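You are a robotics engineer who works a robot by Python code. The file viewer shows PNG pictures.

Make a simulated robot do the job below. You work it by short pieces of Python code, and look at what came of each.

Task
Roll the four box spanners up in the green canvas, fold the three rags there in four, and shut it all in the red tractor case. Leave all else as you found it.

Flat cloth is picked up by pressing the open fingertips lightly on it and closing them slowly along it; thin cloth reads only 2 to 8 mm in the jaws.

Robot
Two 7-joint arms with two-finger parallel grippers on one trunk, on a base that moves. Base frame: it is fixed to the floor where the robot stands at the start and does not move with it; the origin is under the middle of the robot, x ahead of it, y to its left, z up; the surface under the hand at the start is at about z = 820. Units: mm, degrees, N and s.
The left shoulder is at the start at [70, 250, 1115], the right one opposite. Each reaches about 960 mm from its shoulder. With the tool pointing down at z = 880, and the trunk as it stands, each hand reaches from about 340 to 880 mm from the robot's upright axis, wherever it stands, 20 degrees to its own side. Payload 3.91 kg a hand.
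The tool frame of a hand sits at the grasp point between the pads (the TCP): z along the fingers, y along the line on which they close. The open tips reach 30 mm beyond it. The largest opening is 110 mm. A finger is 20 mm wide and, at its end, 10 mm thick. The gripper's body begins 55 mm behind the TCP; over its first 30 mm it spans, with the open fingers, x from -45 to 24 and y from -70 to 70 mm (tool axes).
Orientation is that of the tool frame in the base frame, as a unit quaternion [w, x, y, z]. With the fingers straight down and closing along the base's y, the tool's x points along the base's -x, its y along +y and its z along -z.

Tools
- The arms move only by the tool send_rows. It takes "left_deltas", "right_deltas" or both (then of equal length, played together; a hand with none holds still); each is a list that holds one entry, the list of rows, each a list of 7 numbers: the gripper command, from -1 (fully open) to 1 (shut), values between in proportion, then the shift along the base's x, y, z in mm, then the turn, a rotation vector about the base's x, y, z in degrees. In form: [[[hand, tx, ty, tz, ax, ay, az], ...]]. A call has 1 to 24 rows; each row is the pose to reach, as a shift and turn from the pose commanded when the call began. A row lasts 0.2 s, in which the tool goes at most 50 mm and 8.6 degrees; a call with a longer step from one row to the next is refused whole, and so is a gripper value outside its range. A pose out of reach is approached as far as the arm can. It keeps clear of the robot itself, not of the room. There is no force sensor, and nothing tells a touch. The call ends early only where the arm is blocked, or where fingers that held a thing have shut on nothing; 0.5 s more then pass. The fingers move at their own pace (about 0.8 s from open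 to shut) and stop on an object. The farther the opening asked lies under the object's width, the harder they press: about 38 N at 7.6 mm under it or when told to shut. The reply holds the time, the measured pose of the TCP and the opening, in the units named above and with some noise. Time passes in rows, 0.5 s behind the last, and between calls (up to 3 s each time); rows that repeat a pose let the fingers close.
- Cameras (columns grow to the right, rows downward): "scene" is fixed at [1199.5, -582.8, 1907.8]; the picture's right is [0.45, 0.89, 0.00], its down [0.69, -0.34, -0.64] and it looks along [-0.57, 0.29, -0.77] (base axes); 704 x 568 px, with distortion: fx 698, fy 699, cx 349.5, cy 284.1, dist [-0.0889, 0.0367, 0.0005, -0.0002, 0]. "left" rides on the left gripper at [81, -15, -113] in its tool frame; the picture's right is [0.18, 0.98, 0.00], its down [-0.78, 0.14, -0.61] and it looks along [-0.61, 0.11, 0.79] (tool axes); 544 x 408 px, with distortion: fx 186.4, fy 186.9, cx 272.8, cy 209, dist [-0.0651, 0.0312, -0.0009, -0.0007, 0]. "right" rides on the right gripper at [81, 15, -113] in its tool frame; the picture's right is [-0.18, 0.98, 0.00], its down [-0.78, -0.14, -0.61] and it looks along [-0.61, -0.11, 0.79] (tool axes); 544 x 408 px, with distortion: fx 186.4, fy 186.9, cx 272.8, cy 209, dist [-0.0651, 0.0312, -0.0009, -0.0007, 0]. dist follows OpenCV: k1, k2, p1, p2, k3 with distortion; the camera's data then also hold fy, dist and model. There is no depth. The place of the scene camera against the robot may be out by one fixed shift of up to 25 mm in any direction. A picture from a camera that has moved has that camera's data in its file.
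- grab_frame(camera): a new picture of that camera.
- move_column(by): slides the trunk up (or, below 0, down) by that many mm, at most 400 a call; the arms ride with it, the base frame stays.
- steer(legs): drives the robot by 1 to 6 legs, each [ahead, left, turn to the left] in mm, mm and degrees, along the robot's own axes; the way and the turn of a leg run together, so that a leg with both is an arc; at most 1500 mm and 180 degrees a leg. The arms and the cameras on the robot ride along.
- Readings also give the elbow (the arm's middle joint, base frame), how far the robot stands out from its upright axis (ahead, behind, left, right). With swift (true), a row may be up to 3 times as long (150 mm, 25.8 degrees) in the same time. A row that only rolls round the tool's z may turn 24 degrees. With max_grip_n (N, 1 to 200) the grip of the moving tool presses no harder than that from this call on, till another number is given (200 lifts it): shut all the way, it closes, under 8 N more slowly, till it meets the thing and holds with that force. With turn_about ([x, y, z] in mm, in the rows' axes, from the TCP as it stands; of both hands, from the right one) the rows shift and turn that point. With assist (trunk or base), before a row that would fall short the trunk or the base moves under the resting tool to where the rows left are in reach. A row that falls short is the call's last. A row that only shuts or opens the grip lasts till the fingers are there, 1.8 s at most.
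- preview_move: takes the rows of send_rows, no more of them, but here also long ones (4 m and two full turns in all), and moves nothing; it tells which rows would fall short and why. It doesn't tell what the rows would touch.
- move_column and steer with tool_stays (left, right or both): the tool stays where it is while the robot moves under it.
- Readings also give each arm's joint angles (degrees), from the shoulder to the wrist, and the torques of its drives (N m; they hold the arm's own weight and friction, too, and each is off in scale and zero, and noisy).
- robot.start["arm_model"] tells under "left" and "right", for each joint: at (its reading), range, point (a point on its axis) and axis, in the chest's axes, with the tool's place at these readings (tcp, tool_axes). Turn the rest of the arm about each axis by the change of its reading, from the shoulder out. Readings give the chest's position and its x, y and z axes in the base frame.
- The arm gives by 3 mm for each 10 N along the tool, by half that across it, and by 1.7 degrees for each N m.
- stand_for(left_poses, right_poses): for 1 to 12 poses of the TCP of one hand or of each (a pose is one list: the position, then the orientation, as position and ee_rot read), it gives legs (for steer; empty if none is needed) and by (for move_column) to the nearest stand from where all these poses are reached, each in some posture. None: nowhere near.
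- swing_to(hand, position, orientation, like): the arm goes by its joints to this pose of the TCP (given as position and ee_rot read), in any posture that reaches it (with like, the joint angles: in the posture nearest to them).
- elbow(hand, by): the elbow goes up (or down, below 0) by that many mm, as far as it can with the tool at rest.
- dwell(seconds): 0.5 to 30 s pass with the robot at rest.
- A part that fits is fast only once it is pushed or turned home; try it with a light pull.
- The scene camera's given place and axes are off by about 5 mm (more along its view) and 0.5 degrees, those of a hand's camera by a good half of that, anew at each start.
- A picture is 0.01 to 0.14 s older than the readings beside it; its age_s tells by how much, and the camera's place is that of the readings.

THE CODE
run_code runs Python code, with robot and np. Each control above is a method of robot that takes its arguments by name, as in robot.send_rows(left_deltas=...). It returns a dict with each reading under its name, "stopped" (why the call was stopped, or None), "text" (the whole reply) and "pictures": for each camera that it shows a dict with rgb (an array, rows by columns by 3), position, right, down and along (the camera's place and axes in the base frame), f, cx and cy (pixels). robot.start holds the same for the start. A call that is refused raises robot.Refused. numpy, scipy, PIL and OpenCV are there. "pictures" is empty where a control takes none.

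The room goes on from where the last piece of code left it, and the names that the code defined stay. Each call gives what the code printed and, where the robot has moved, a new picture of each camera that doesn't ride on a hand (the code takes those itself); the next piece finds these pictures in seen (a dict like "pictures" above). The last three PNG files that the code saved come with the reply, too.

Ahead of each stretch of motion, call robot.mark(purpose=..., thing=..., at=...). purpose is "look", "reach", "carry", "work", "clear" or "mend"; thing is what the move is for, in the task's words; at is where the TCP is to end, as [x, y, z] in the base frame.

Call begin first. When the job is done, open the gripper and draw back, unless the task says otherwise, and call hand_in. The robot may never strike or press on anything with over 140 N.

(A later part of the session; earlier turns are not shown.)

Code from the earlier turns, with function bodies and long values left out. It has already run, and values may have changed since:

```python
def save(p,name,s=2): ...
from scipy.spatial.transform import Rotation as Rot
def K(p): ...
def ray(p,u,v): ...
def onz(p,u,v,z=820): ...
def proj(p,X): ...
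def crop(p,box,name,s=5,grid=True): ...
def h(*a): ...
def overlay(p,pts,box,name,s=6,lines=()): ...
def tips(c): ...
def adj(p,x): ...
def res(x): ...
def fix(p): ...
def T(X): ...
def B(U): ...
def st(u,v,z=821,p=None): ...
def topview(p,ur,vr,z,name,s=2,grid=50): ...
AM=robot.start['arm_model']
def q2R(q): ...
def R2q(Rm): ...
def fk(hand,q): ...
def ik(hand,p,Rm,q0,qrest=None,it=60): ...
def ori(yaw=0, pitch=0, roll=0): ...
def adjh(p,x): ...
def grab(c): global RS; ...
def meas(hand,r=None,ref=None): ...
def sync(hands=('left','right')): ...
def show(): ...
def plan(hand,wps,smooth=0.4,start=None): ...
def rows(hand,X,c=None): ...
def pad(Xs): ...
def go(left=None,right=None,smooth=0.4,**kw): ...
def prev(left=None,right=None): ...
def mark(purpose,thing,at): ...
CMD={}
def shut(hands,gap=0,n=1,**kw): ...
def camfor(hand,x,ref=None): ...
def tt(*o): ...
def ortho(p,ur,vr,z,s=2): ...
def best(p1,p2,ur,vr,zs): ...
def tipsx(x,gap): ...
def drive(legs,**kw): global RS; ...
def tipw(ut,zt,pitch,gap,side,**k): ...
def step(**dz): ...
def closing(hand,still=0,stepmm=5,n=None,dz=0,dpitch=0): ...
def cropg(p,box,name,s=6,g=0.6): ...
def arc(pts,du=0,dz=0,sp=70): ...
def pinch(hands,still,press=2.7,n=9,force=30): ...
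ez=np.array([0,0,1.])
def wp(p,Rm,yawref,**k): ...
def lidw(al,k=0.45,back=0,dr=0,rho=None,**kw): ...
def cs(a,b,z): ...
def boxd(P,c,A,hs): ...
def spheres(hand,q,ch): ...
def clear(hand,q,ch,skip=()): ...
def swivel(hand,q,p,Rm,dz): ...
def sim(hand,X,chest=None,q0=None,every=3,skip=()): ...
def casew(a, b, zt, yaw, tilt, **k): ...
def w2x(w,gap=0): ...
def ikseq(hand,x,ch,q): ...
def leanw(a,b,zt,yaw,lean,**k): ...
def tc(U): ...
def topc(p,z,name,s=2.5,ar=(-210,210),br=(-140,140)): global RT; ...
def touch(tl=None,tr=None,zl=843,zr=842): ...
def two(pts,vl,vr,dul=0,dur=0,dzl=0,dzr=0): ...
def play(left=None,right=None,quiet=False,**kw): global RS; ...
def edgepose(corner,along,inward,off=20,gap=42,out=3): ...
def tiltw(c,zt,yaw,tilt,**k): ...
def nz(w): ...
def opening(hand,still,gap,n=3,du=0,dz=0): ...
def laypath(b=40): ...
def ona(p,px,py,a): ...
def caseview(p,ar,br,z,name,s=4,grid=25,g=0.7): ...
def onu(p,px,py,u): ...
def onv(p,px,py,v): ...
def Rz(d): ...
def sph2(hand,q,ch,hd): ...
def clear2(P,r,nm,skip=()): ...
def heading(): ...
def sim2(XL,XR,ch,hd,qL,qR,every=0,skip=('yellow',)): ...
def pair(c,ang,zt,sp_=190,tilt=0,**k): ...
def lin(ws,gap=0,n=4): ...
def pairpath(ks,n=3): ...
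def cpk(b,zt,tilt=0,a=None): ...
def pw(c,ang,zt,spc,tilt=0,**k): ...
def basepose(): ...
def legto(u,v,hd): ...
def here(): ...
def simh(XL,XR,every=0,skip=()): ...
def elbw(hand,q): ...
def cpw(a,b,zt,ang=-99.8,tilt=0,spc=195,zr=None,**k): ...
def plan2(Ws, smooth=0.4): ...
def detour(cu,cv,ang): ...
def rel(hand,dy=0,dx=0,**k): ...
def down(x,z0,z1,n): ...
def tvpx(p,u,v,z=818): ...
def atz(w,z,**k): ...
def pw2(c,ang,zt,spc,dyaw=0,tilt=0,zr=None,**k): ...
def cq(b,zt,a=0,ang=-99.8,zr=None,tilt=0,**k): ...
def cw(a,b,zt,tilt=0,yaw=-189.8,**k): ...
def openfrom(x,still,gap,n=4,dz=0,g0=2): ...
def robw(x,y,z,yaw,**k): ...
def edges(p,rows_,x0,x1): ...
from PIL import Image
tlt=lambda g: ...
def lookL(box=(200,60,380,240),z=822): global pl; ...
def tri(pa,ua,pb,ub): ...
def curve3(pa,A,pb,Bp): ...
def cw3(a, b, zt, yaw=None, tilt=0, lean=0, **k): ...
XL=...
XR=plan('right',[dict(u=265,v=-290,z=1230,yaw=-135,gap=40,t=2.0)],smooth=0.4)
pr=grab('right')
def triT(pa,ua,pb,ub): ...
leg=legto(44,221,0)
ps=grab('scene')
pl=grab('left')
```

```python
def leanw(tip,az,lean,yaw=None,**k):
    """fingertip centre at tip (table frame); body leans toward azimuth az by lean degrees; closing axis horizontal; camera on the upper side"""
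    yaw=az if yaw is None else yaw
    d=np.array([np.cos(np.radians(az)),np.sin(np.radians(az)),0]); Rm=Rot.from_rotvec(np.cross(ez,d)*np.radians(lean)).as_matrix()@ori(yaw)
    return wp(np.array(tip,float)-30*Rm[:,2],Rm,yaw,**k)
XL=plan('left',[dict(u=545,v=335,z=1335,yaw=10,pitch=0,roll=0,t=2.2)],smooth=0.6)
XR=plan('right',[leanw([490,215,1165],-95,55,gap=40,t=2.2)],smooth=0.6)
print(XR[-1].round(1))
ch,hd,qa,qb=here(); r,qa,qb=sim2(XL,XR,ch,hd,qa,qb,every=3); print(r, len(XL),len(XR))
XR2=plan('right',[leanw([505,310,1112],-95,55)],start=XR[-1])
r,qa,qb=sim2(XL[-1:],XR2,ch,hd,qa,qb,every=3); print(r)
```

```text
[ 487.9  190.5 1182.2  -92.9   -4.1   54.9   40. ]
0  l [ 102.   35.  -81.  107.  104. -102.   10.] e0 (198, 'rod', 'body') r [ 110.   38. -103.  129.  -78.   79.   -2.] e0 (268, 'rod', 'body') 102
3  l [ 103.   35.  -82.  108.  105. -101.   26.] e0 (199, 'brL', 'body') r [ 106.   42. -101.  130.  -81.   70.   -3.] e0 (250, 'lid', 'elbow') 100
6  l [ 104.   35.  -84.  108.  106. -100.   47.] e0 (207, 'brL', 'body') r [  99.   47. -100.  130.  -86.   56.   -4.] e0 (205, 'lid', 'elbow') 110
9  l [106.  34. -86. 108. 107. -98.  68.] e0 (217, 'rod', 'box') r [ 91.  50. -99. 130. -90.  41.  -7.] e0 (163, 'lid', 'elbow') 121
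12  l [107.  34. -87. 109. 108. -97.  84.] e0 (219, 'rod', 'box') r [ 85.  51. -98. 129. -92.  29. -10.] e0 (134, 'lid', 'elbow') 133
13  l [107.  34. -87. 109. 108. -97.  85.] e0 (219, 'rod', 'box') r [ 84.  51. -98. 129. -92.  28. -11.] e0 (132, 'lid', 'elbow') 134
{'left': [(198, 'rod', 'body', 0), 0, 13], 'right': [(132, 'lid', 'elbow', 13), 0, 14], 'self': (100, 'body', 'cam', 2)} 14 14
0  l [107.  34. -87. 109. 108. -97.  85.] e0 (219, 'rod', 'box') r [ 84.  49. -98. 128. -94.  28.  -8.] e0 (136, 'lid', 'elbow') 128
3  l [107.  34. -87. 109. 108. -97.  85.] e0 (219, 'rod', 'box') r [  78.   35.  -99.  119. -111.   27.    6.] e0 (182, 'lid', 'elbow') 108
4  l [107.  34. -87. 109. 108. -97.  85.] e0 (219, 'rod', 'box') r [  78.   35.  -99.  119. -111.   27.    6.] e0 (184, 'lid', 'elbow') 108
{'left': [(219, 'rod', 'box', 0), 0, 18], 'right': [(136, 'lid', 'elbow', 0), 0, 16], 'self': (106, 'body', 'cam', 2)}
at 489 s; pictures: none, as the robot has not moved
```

```python
mark('reach','blue rag',XR2[-1])
play(XL,XR)
ps=grab('scene'); cropg(ps,(450,0,704,330),'s.png',4,0.8); pl=grab('left'); cropg(pl,(215,60,330,185),'l.png',9,0.9); pr=grab('right'); save(pr,'r.png')
```

```text
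14 rows
left meas [ 544.6  336.9 1335.5    9.9    0.1   -0.1    1.9] cmd [ 545.  335. 1335.   10.    0.    0.    0.] 
   q [107.1, 34.5, -86.2, 109.3, 107.9, -97.7, 85.2] elbow [ 428.4  686.4 1471. ] tq [19.83, 0.39, 9.5, -3.52, 0.06, -0.18, 0.04]
right meas [ 488.7  191.8 1182.3  -93.    -4.1   54.6   38.9] cmd [ 487.9  190.5 1182.2  -92.9   -4.1   54.9   40. ] 
   q [84.0, 50.6, -96.7, 129.2, -92.9, 29.2, -9.1] elbow [ 389.8 -321.5 1337.8] tq [18.71, 1.41, 9.37, 1.2, 0.02, -0.96, 0.0]
t 493.6 chest [  47.1  217.9 1368.7] base [107.2, 193.4, -17.5]
at 494 s; pictures: scene, s.png, l.png, r.png
```

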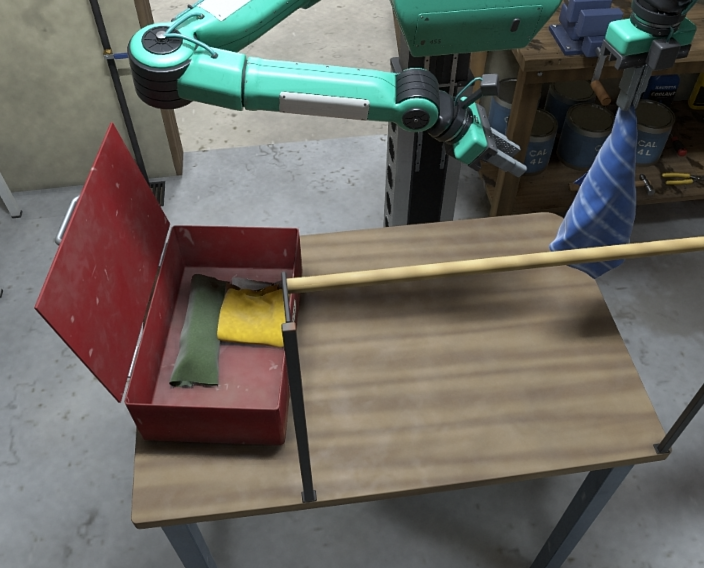

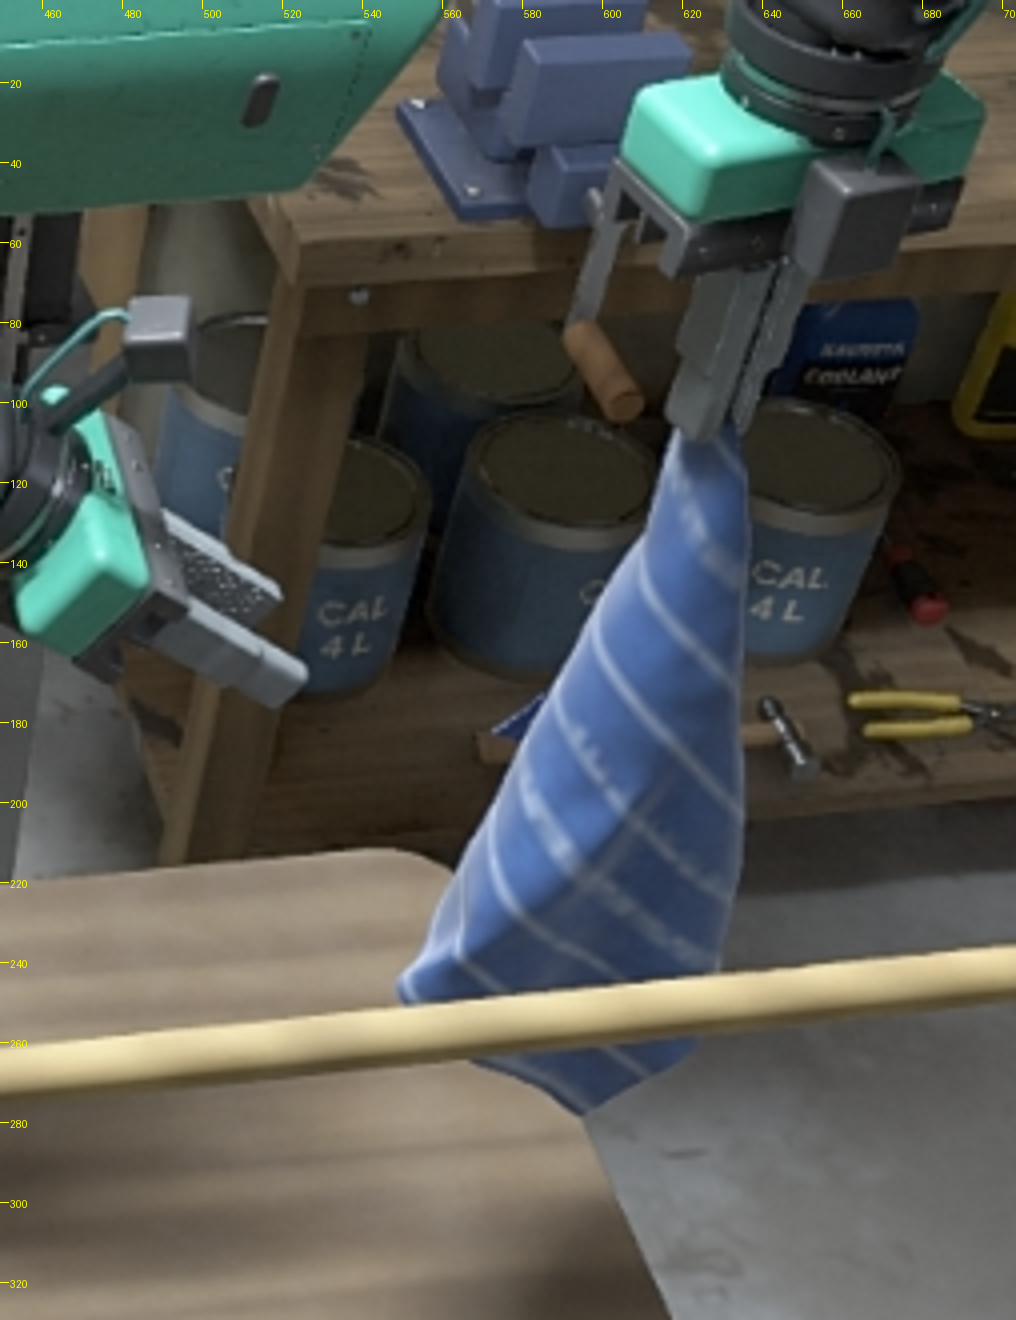

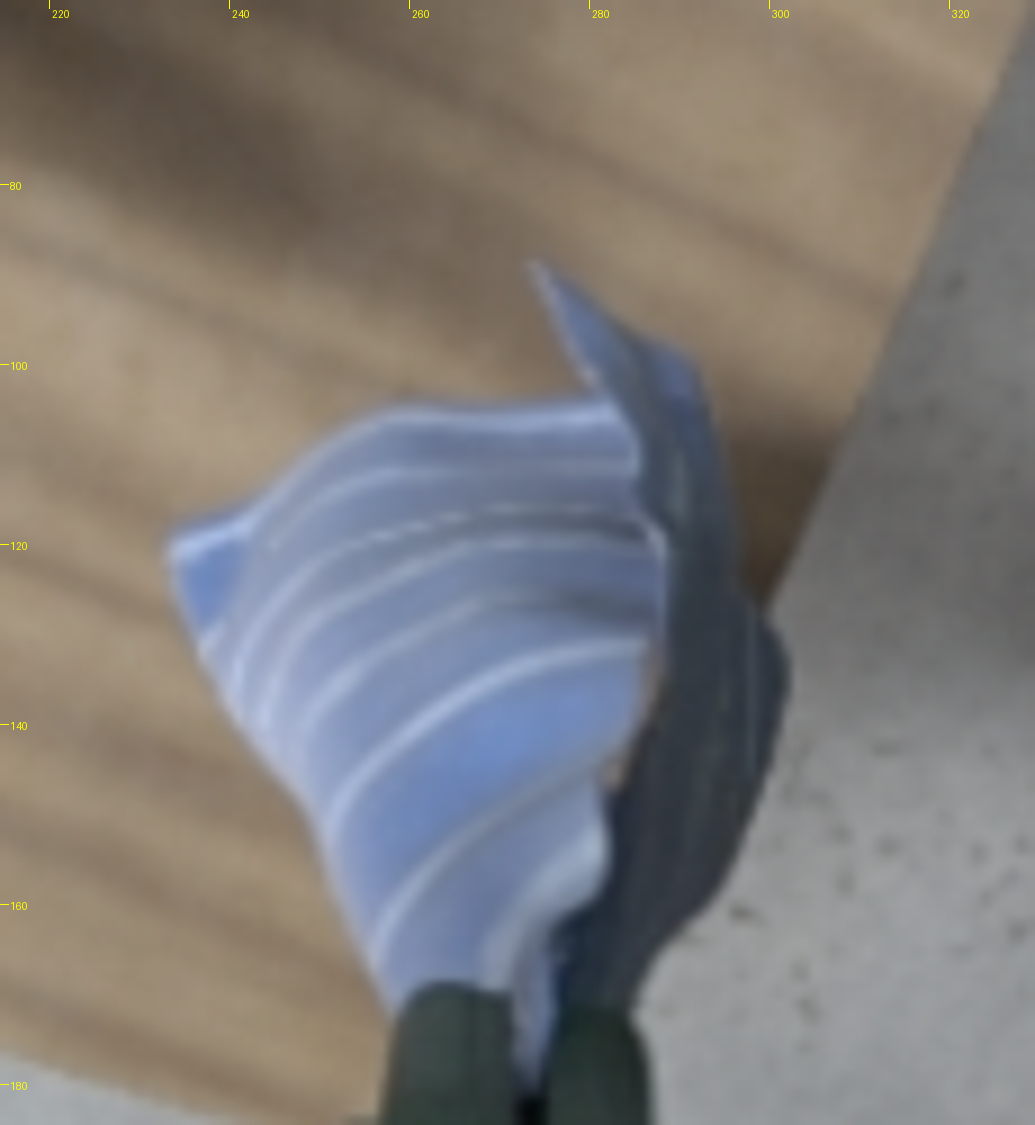

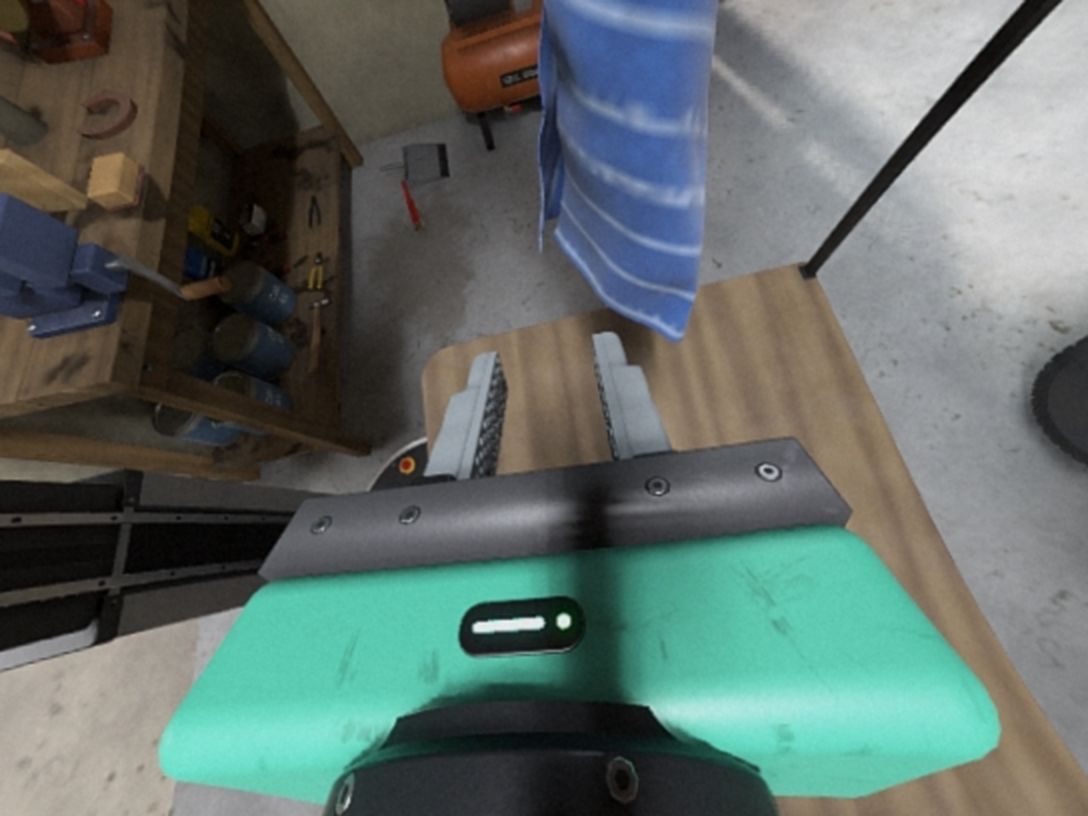

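```python
print(triT(pr,(270.5,125),ps,(572,183)), triT(pl,(273.5,88),ps,(572,183)), triT(pr,(270.5,125),pl,(273.5,88)))
ims=[]
for i in range(5):
    pr=grab('right'); ims.append(Image.fromarray(pr['rgb']).crop((240,20,320,180)).resize((320,640),Image.BICUBIC))
W=Image.new('RGB',(1600,640)); [W.paste(im,(320*i,0)) for i,im in enumerate(ims)]; W.save('r.png')
pl=grab('left'); cropg(pl,(215,60,330,185),'l.png',9,0.9); ps=grab('scene'); cropg(ps,(540,140,640,240),'s.png',9,0.7)
```

```text
(array([ 498.2,  315.9, 1118. ]), 6.0) (array([ 492.9,  320.4, 1106.5]), 4.4) (array([ 498.2,  320.6, 1112.6]), 5.7)
at 494 s; pictures: r.png, l.png, s.png
```

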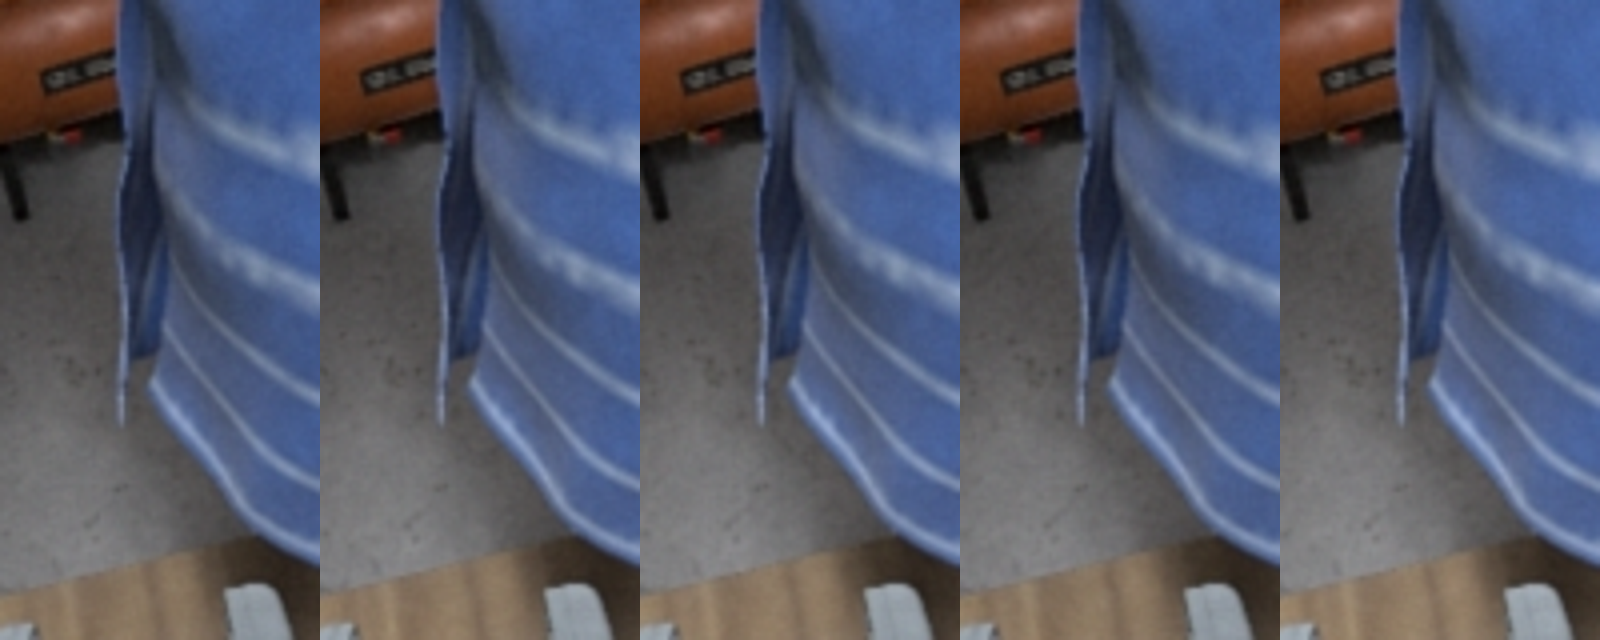

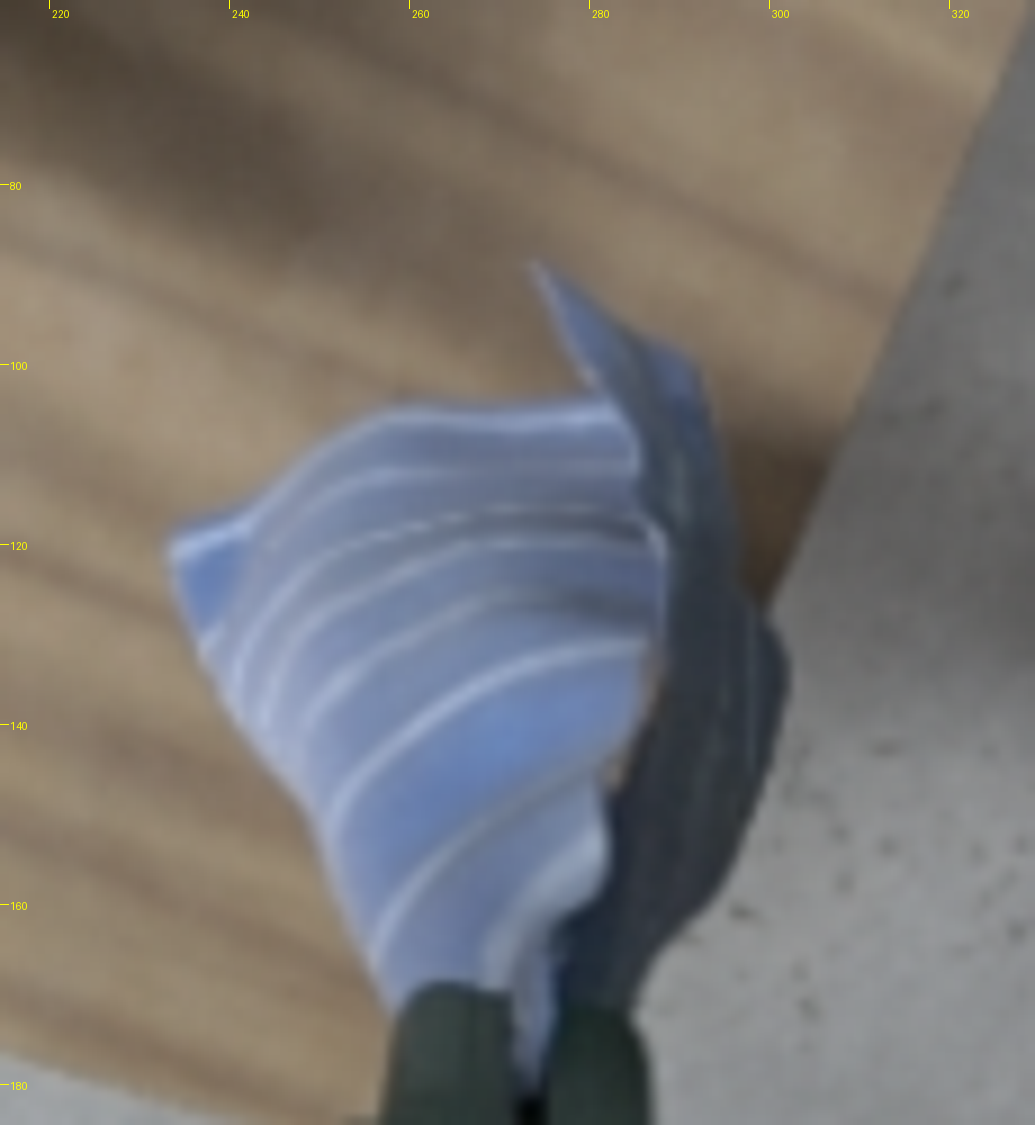

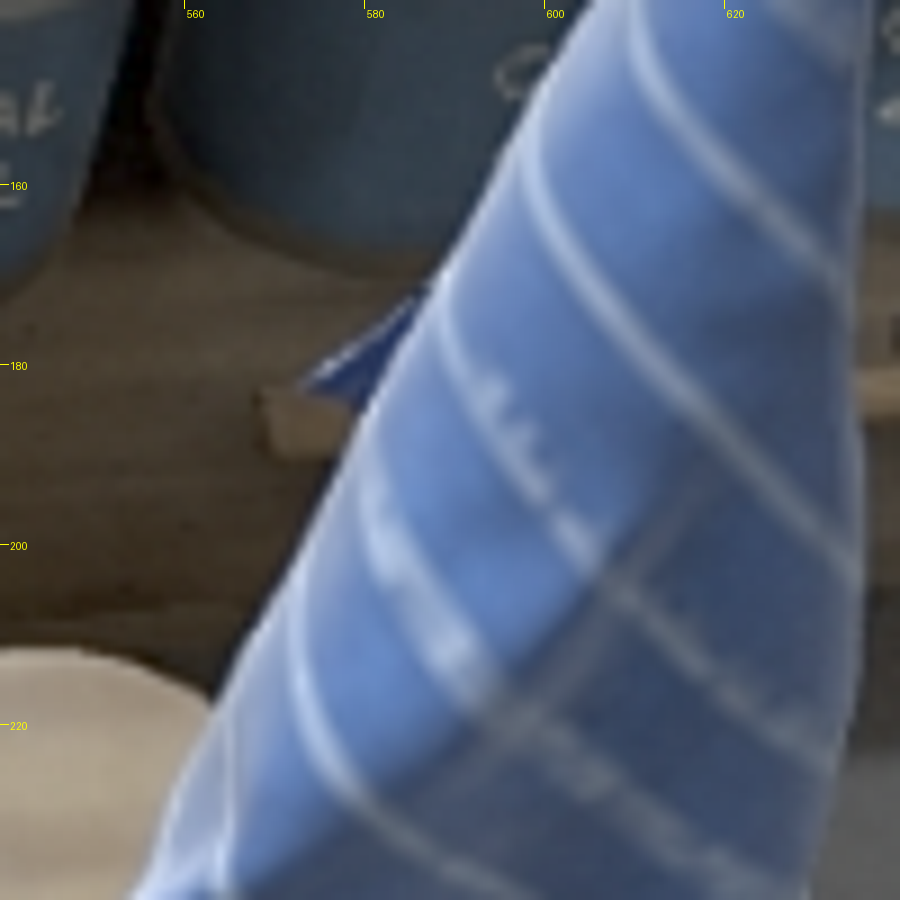

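```python
tipR=np.array([499.5,345,1117.]); AZ=-98
dR=np.array([np.cos(np.radians(AZ))*np.sin(np.radians(55)),np.sin(np.radians(AZ))*np.sin(np.radians(55)),np.cos(np.radians(55))])
XR=plan('right',[leanw(tipR+45*dR,AZ,55,gap=24,sp=110)],smooth=0.3)
play(None,XR)
pr=grab('right'); cropg(pr,(220,80,330,220),'r.png',8,0.8); pl=grab('left'); cropg(pl,(215,50,330,165),'l.png',9,0.9); ps=grab('scene'); cropg(ps,(520,130,620,230),'s.png',9,0.7)
```

```text
6 rows
left meas [ 544.3  337.  1335.3    9.8    0.1   -0.1    1.9] cmd [ 545.  335. 1335.   10.    0.    0.    0.] 
   q [107.1, 34.5, -86.2, 109.3, 107.9, -97.7, 85.3] elbow [ 428.4  686.4 1471. ] tq [19.8, 0.07, 9.85, -3.69, 0.09, -0.12, 0.0]
right meas [ 491.1  286.1 1160.4  -94.6   -6.5   54.6   24.7] cmd [ 490.9  284.2 1160.   -94.6   -6.5   54.7   24. ] 
   q [78.8, 35.0, -94.6, 124.3, -118.3, 32.4, 17.5] elbow [ 453.4 -236.7 1301. ] tq [19.98, 1.66, 9.96, 2.26, -0.29, -0.98, 0.05]
t 495.7 chest [  47.3  218.3 1368.6] base [107.1, 193.4, -17.5]
at 496 s; pictures: scene, r.png, l.png, s.png
```

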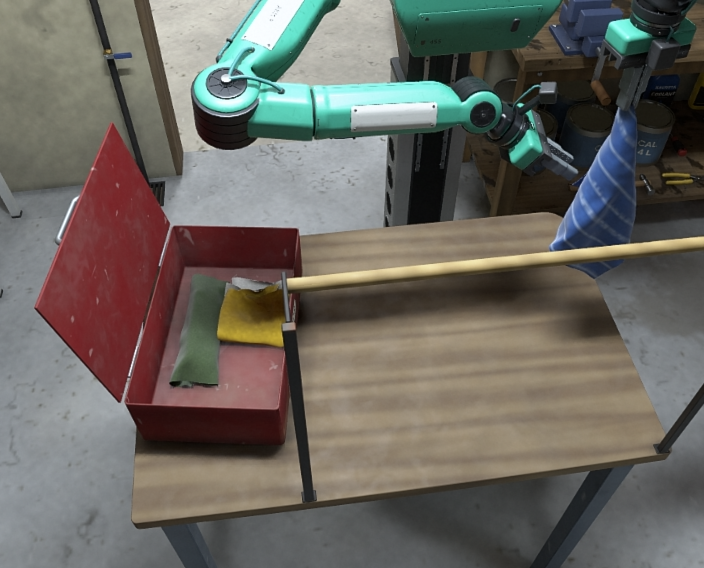

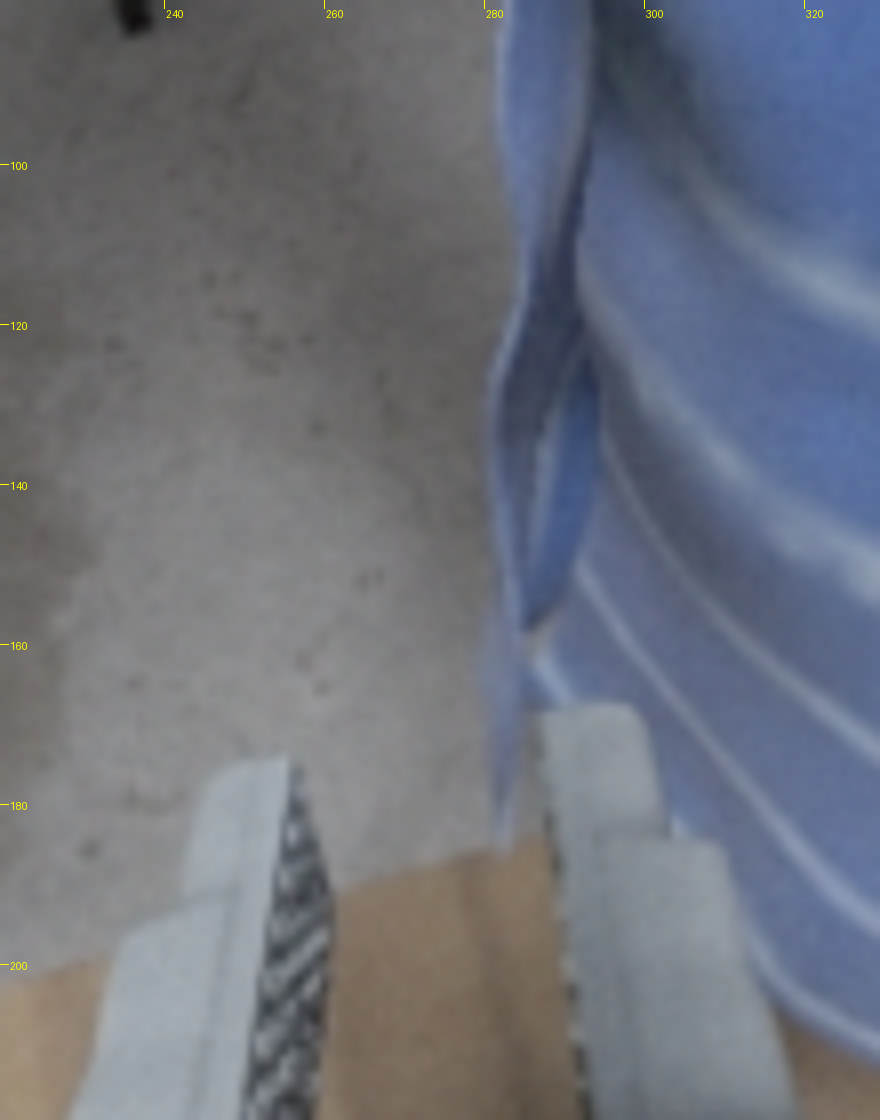

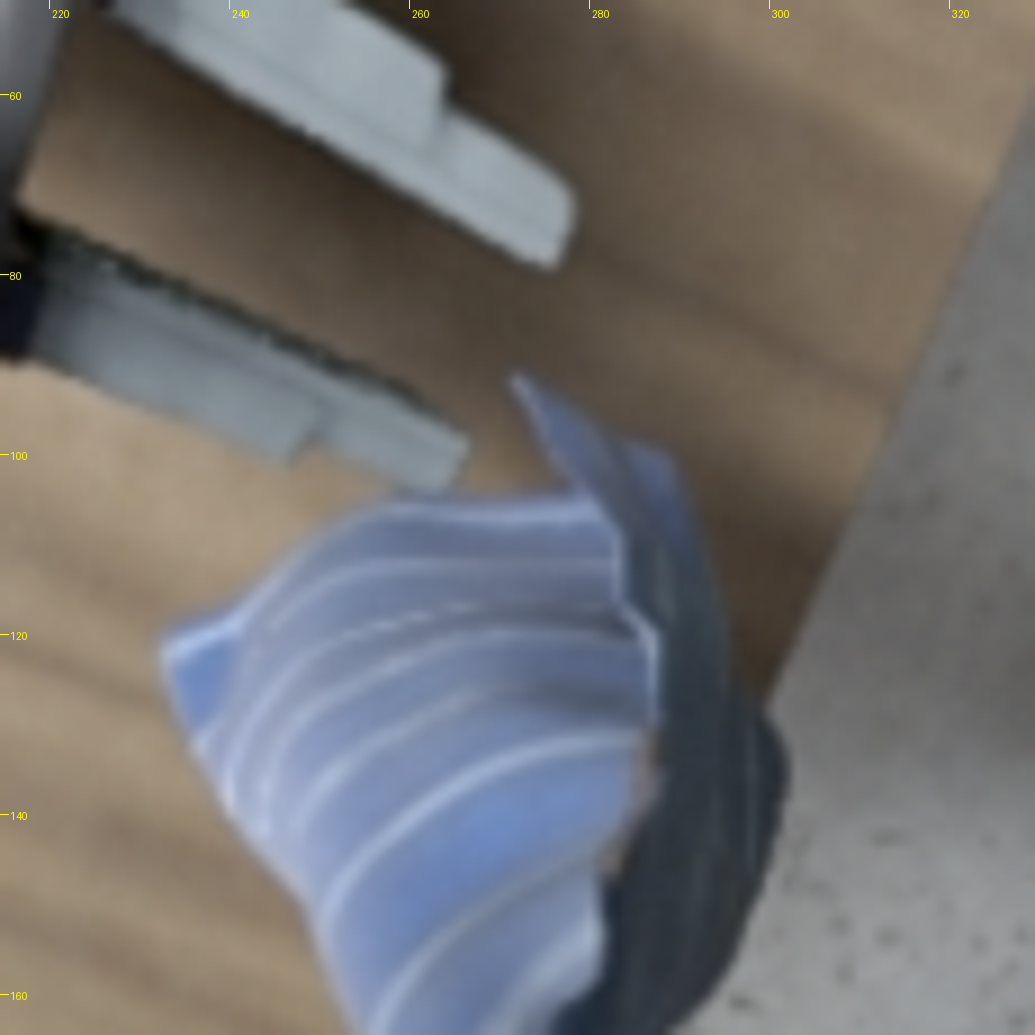

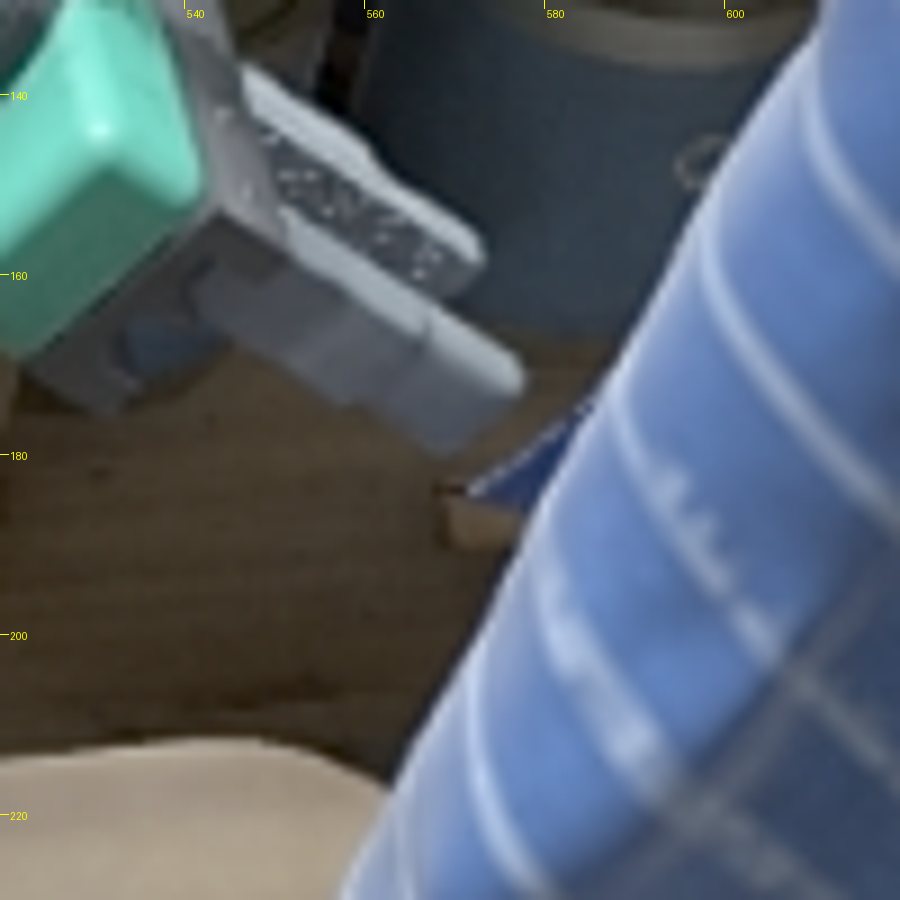

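```python
def toolc(hand,P):
    m=meas(hand); return ori(*m[3:6]).T@(np.array(P)-m[:3])
for ur,us in [((282,186),(571.5,184))]:
    P,e=triT(pr,ur,ps,us); print(P.round(1),e,toolc('right',P).round(1))
# upper edge
Bd=np.stack([np.linspace(571.5,586,60),np.linspace(184,173,60)],1)
for ur in [(281,175),(281,163),(282,150),(281,135)]:
    best=min((triT(pr,ur,ps,ub) for ub in Bd),key=lambda t:t[1]); print(ur,best[0].round(1),best[1],toolc('right',best[0]).round(1))
m=meas('right'); Rm=ori(*m[3:6])
for y in (-12.3,12.3):
    P=m[:3]+Rm@np.array([10,y,30]); print(y,proj(pr,B(P)).round(1),proj(ps,B(P)).round(1))
```

```text
[ 499.2  317.4 1113.4] 6.2 [-19.9   3.6  53.3]
(281, 175) [ 501.   322.5 1127.2] 0.2 [-5.6  4.7 49.8]
(281, 163) [ 503.8  328.4 1138.3] 0.2 [ 7.1  6.7 48.5]
(282, 150) [ 507.4  334.9 1147.7] 10.8 [18.7  9.4 48.7]
(281, 135) [ 509.5  341.5 1158.9] 22.6 [31.8 10.6 47.8]
-12.3 [[258.7 173. ]] [[577.5 159.3]]
12.3 [[288.1 168.1]] [[580.8 169.1]]
at 496 s; pictures: none, as the robot has not moved
```

```python
x=CMD['right'].copy(); Rm=ori(*x[3:6])
p1=x[:3]+Rm@np.array([-2,6,12]); p2=x[:3]+Rm@np.array([-4,6,48])
XR=plan('right',[dict(u=p1[0],v=p1[1],z=p1[2],sp=50),dict(u=p2[0],v=p2[1],z=p2[2],sp=60)],smooth=0.2)
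play(None,XR)
pr=grab('right'); cropg(pr,(220,100,330,240),'r.png',8,0.8); pl=grab('left'); cropg(pl,(215,50,330,165),'l.png',9,0.9)
```

```text
6 rows
left meas [ 544.2  337.1 1335.2    9.8    0.1   -0.1    1.9] cmd [ 545.  335. 1335.   10.    0.    0.    0.] 
   q [107.1, 34.5, -86.2, 109.4, 107.9, -97.7, 85.3] elbow [ 428.4  686.4 1471. ] tq [19.73, 0.86, 9.28, -4.01, 0.0, -0.14, 0.08]
right meas [ 502.3  322.5 1129.2  -94.6   -6.5   54.6   24.7] cmd [ 502.   320.  1129.2  -94.6   -6.5   54.7   24. ] 
   q [74.7, 29.1, -94.5, 118.3, -122.3, 32.3, 17.8] elbow [ 466.4 -200.7 1272.9] tq [21.18, 1.0, 9.94, 2.81, -0.24, -1.07, 0.01]
t 497.5 chest [  47.4  218.5 1368.6] base [107.1, 193.4, -17.5]
at 499 s; pictures: scene, r.png, l.png
```

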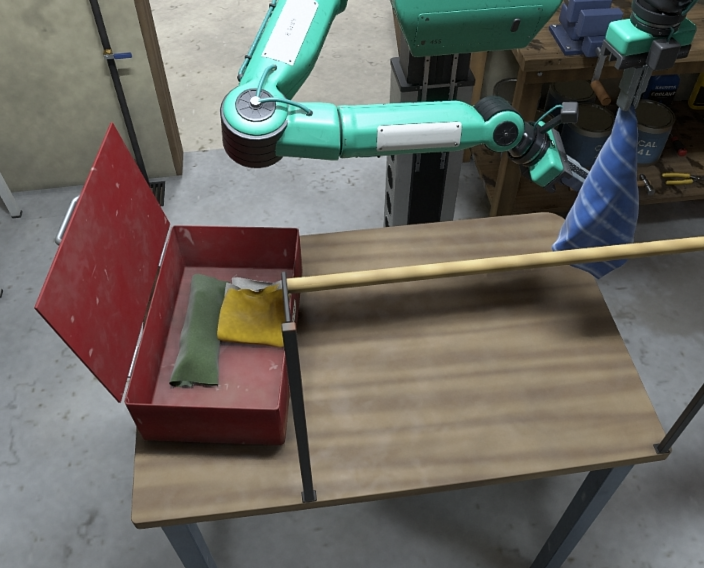

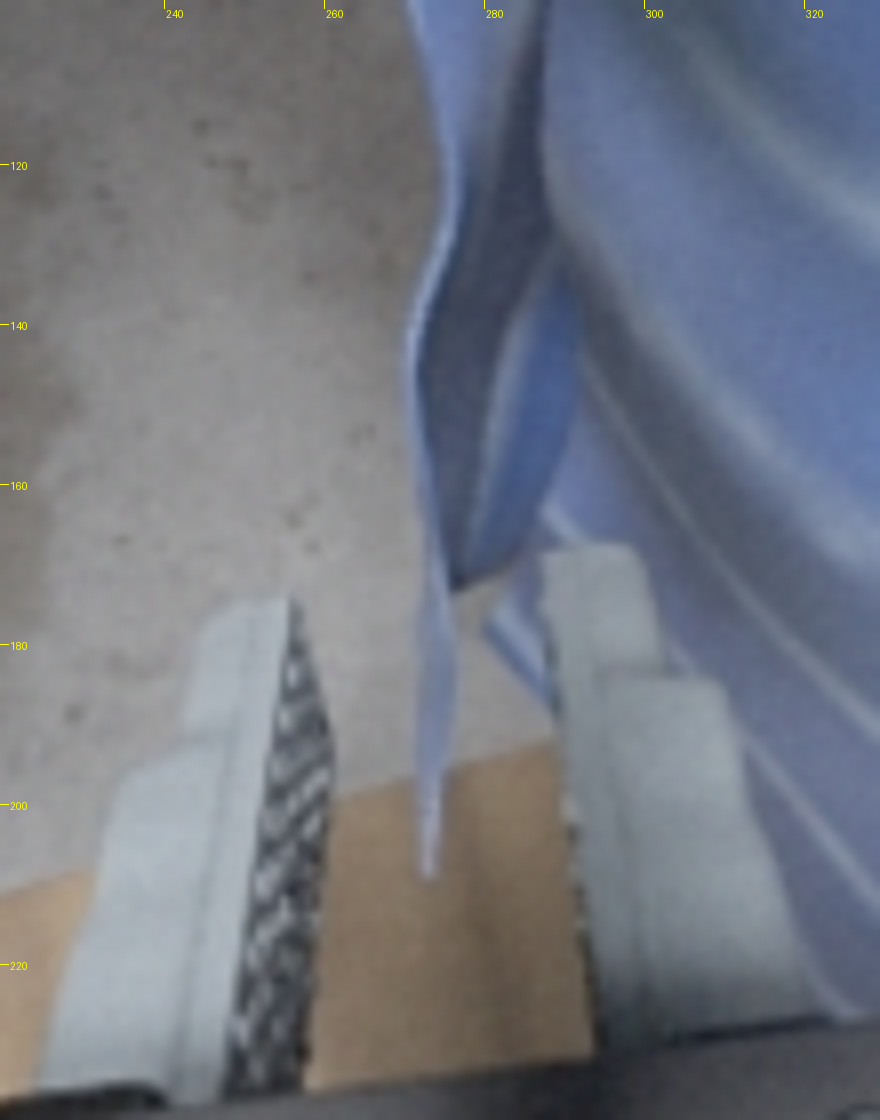

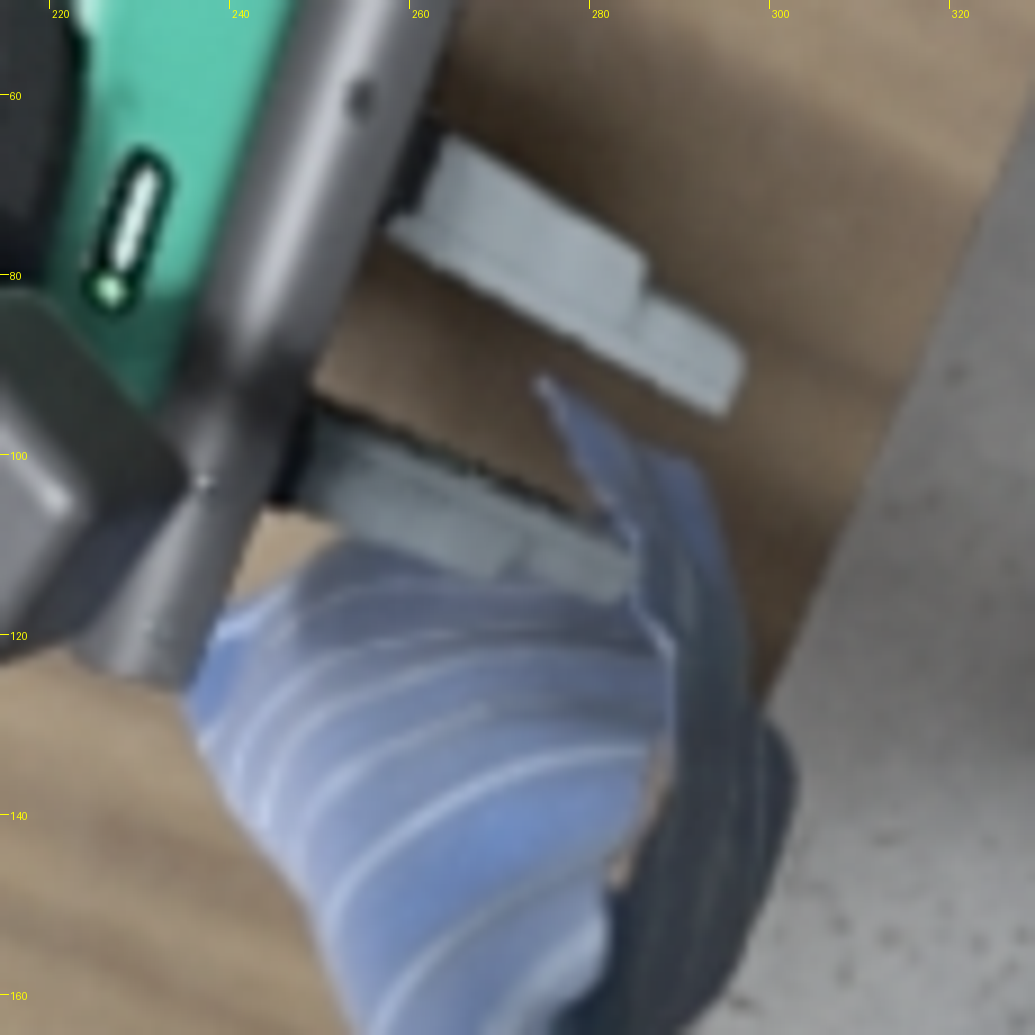

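```python
X=closing('right',0,n=4); play(None,np.vstack([X,X[-1:]]),max_grip_n=25)
def lw(tip,az,lean,yaw,**k): return leanw(tip,az,lean,yaw,**k)
Ws=[[lw([542,350,1285],90,3,30),lw([500,285,1115],-96,52,-96)],
    [lw([536,372,1235],90,8,58),lw([510,228,1120],-93,42,-93)],
    [lw([530,385,1140],90,14,86),lw([530,195,1140],-90,26,-90)]]
XL,XR=plan2(Ws)
def tip(x): return x[:3]+30*ori(*x[3:6])[:,2]
print([round(np.linalg.norm(tip(a)-tip(b))) for a,b in zip(XL,XR)])
ch,hd,qa,qb=here(); r,qa,qb=sim2(XL,XR,ch,hd,qa,qb,every=2); print(r, len(XL),len(XR))
```

```text
5 rows
left meas [ 544.4  337.2 1335.2    9.8    0.1   -0.1    1.9] cmd [ 545.  335. 1335.   10.    0.    0.    0.] 
   q [107.1, 34.5, -86.2, 109.3, 107.9, -97.7, 85.3] elbow [ 428.4  686.4 1471. ] tq [19.0, 0.28, 10.22, -3.89, 0.01, -0.1, 0.08]
right meas [ 502.9  322.2 1129.6  -94.8   -6.4   54.5    1.9] cmd [ 502.   320.  1129.2  -94.6   -6.5   54.7    0. ] 
   q [74.9, 29.2, -94.5, 118.2, -121.7, 32.3, 17.6] elbow [ 466.4 -200.6 1274.2] tq [21.21, 0.68, 9.84, 2.64, -0.24, -1.05, 0.02]
t 501.1 chest [  47.5  218.8 1368.4] base [107.2, 193.4, -17.5]
[195, 190, 186, 184, 181, 180, 182, 181, 178, 178, 184, 189, 190]
0  l [107.  34. -87. 109. 108. -97.  87.] e0 (219, 'rod', 'box') r [  75.   30.  -95.  118. -120.   31.   16.] e0 (201, 'lid', 'elbow') 101
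2  l [106.  37. -88. 111. 107. -94.  98.] e0 (213, 'brL', 'box') r [  79.   35.  -98.  121. -114.   30.   10.] e0 (181, 'lid', 'elbow') 102
4  l [105.  40. -89. 113. 106. -91. 111.] e0 (201, 'brL', 'box') r [  83.   39. -101.  122. -104.   31.    2.] e0 (176, 'lid', 'elbow') 110
6  l [103.  44. -91. 116. 104. -86. 124.] e0 (188, 'brL', 'body') r [  87.   41. -102.  122.  -95.   36.   -6.] e0 (179, 'lid', 'elbow') 119
8  l [100.  47. -94. 118. 101. -81. 137.] e0 (177, 'brL', 'body') r [  91.   41. -103.  121.  -89.   43.  -10.] e0 (196, 'lid', 'elbow') 96
10  l [ 95.  50. -96. 119.  97. -74. 149.] e0 (179, 'brL', 'body') r [  96.   39. -103.  119.  -85.   51.  -12.] e0 (200, 'rod', 'wrist') 84
12  l [ 94.  50. -97. 120.  96. -72. 153.] e0 (182, 'brL', 'body') r [  97.   38. -103.  118.  -84.   54.  -12.] e0 (197, 'rod', 'body') 87
{'left': [(177, 'brL', 'body', 8), 0, 18], 'right': [(175, 'lid', 'elbow', 3), 0, 22], 'self': (84, 'cam', 'cam', 10)} 13 13
at 501 s; pictures: scene
```

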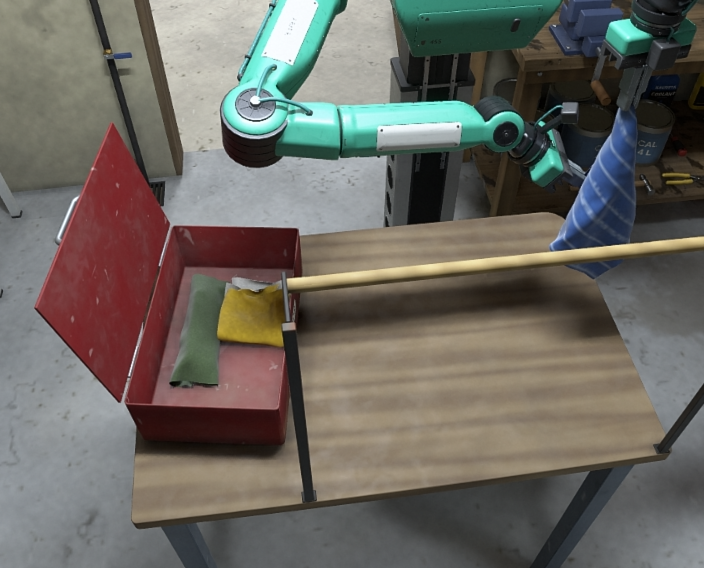

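```python
Ws[2][0]=lw([530,385,1140],90,12,96)
XL,XR=plan2(Ws)
ch,hd,qa,qb=here(); r,qa,qb=sim2(XL,XR,ch,hd,qa,qb); print(r,qa.round())
mark('mend','blue rag',XR[-1])
play(XL,XR)
ps=grab('scene'); cropg(ps,(450,100,704,350),'s.png',4,0.8); pl=grab('left'); save(pl,'l.png'); pr=grab('right'); save(pr,'r.png')
```

```text
{'left': [(177, 'brL', 'body', 8), 0, 8], 'right': [(175, 'lid', 'elbow', 3), 0, 22], 'self': (80, 'cam', 'cam', 11)} [ 95.  49. -98. 119.  95. -73. 164.]
14 rows
left meas [ 527.9  391.5 1169.    95.9   -0.1  -12.5    1.9] cmd [ 530.   391.2 1169.3   96.     0.   -12.     0. ] 
   q [95.0, 50.1, -98.3, 120.5, 94.9, -72.7, 164.0] elbow [ 372.1  768.9 1392. ] tq [17.41, 3.27, 7.57, -2.79, -0.48, -1.37, 0.06]
right meas [ 529.7  186.  1166.2  -89.8    0.2   25.9    1.9] cmd [ 530.   181.8 1167.   -90.     0.    26.     0. ] 
   q [96.6, 37.9, -102.7, 118.2, -84.5, 54.4, -11.5] elbow [ 447.2 -253.7 1404.1] tq [22.43, 3.42, 8.92, -0.58, -0.2, 0.57, 0.01]
t 505.1 chest [  47.2  218.8 1370.4] base [107.2, 193.4, -17.5]
at 507 s; pictures: scene, s.png, l.png, r.png
```

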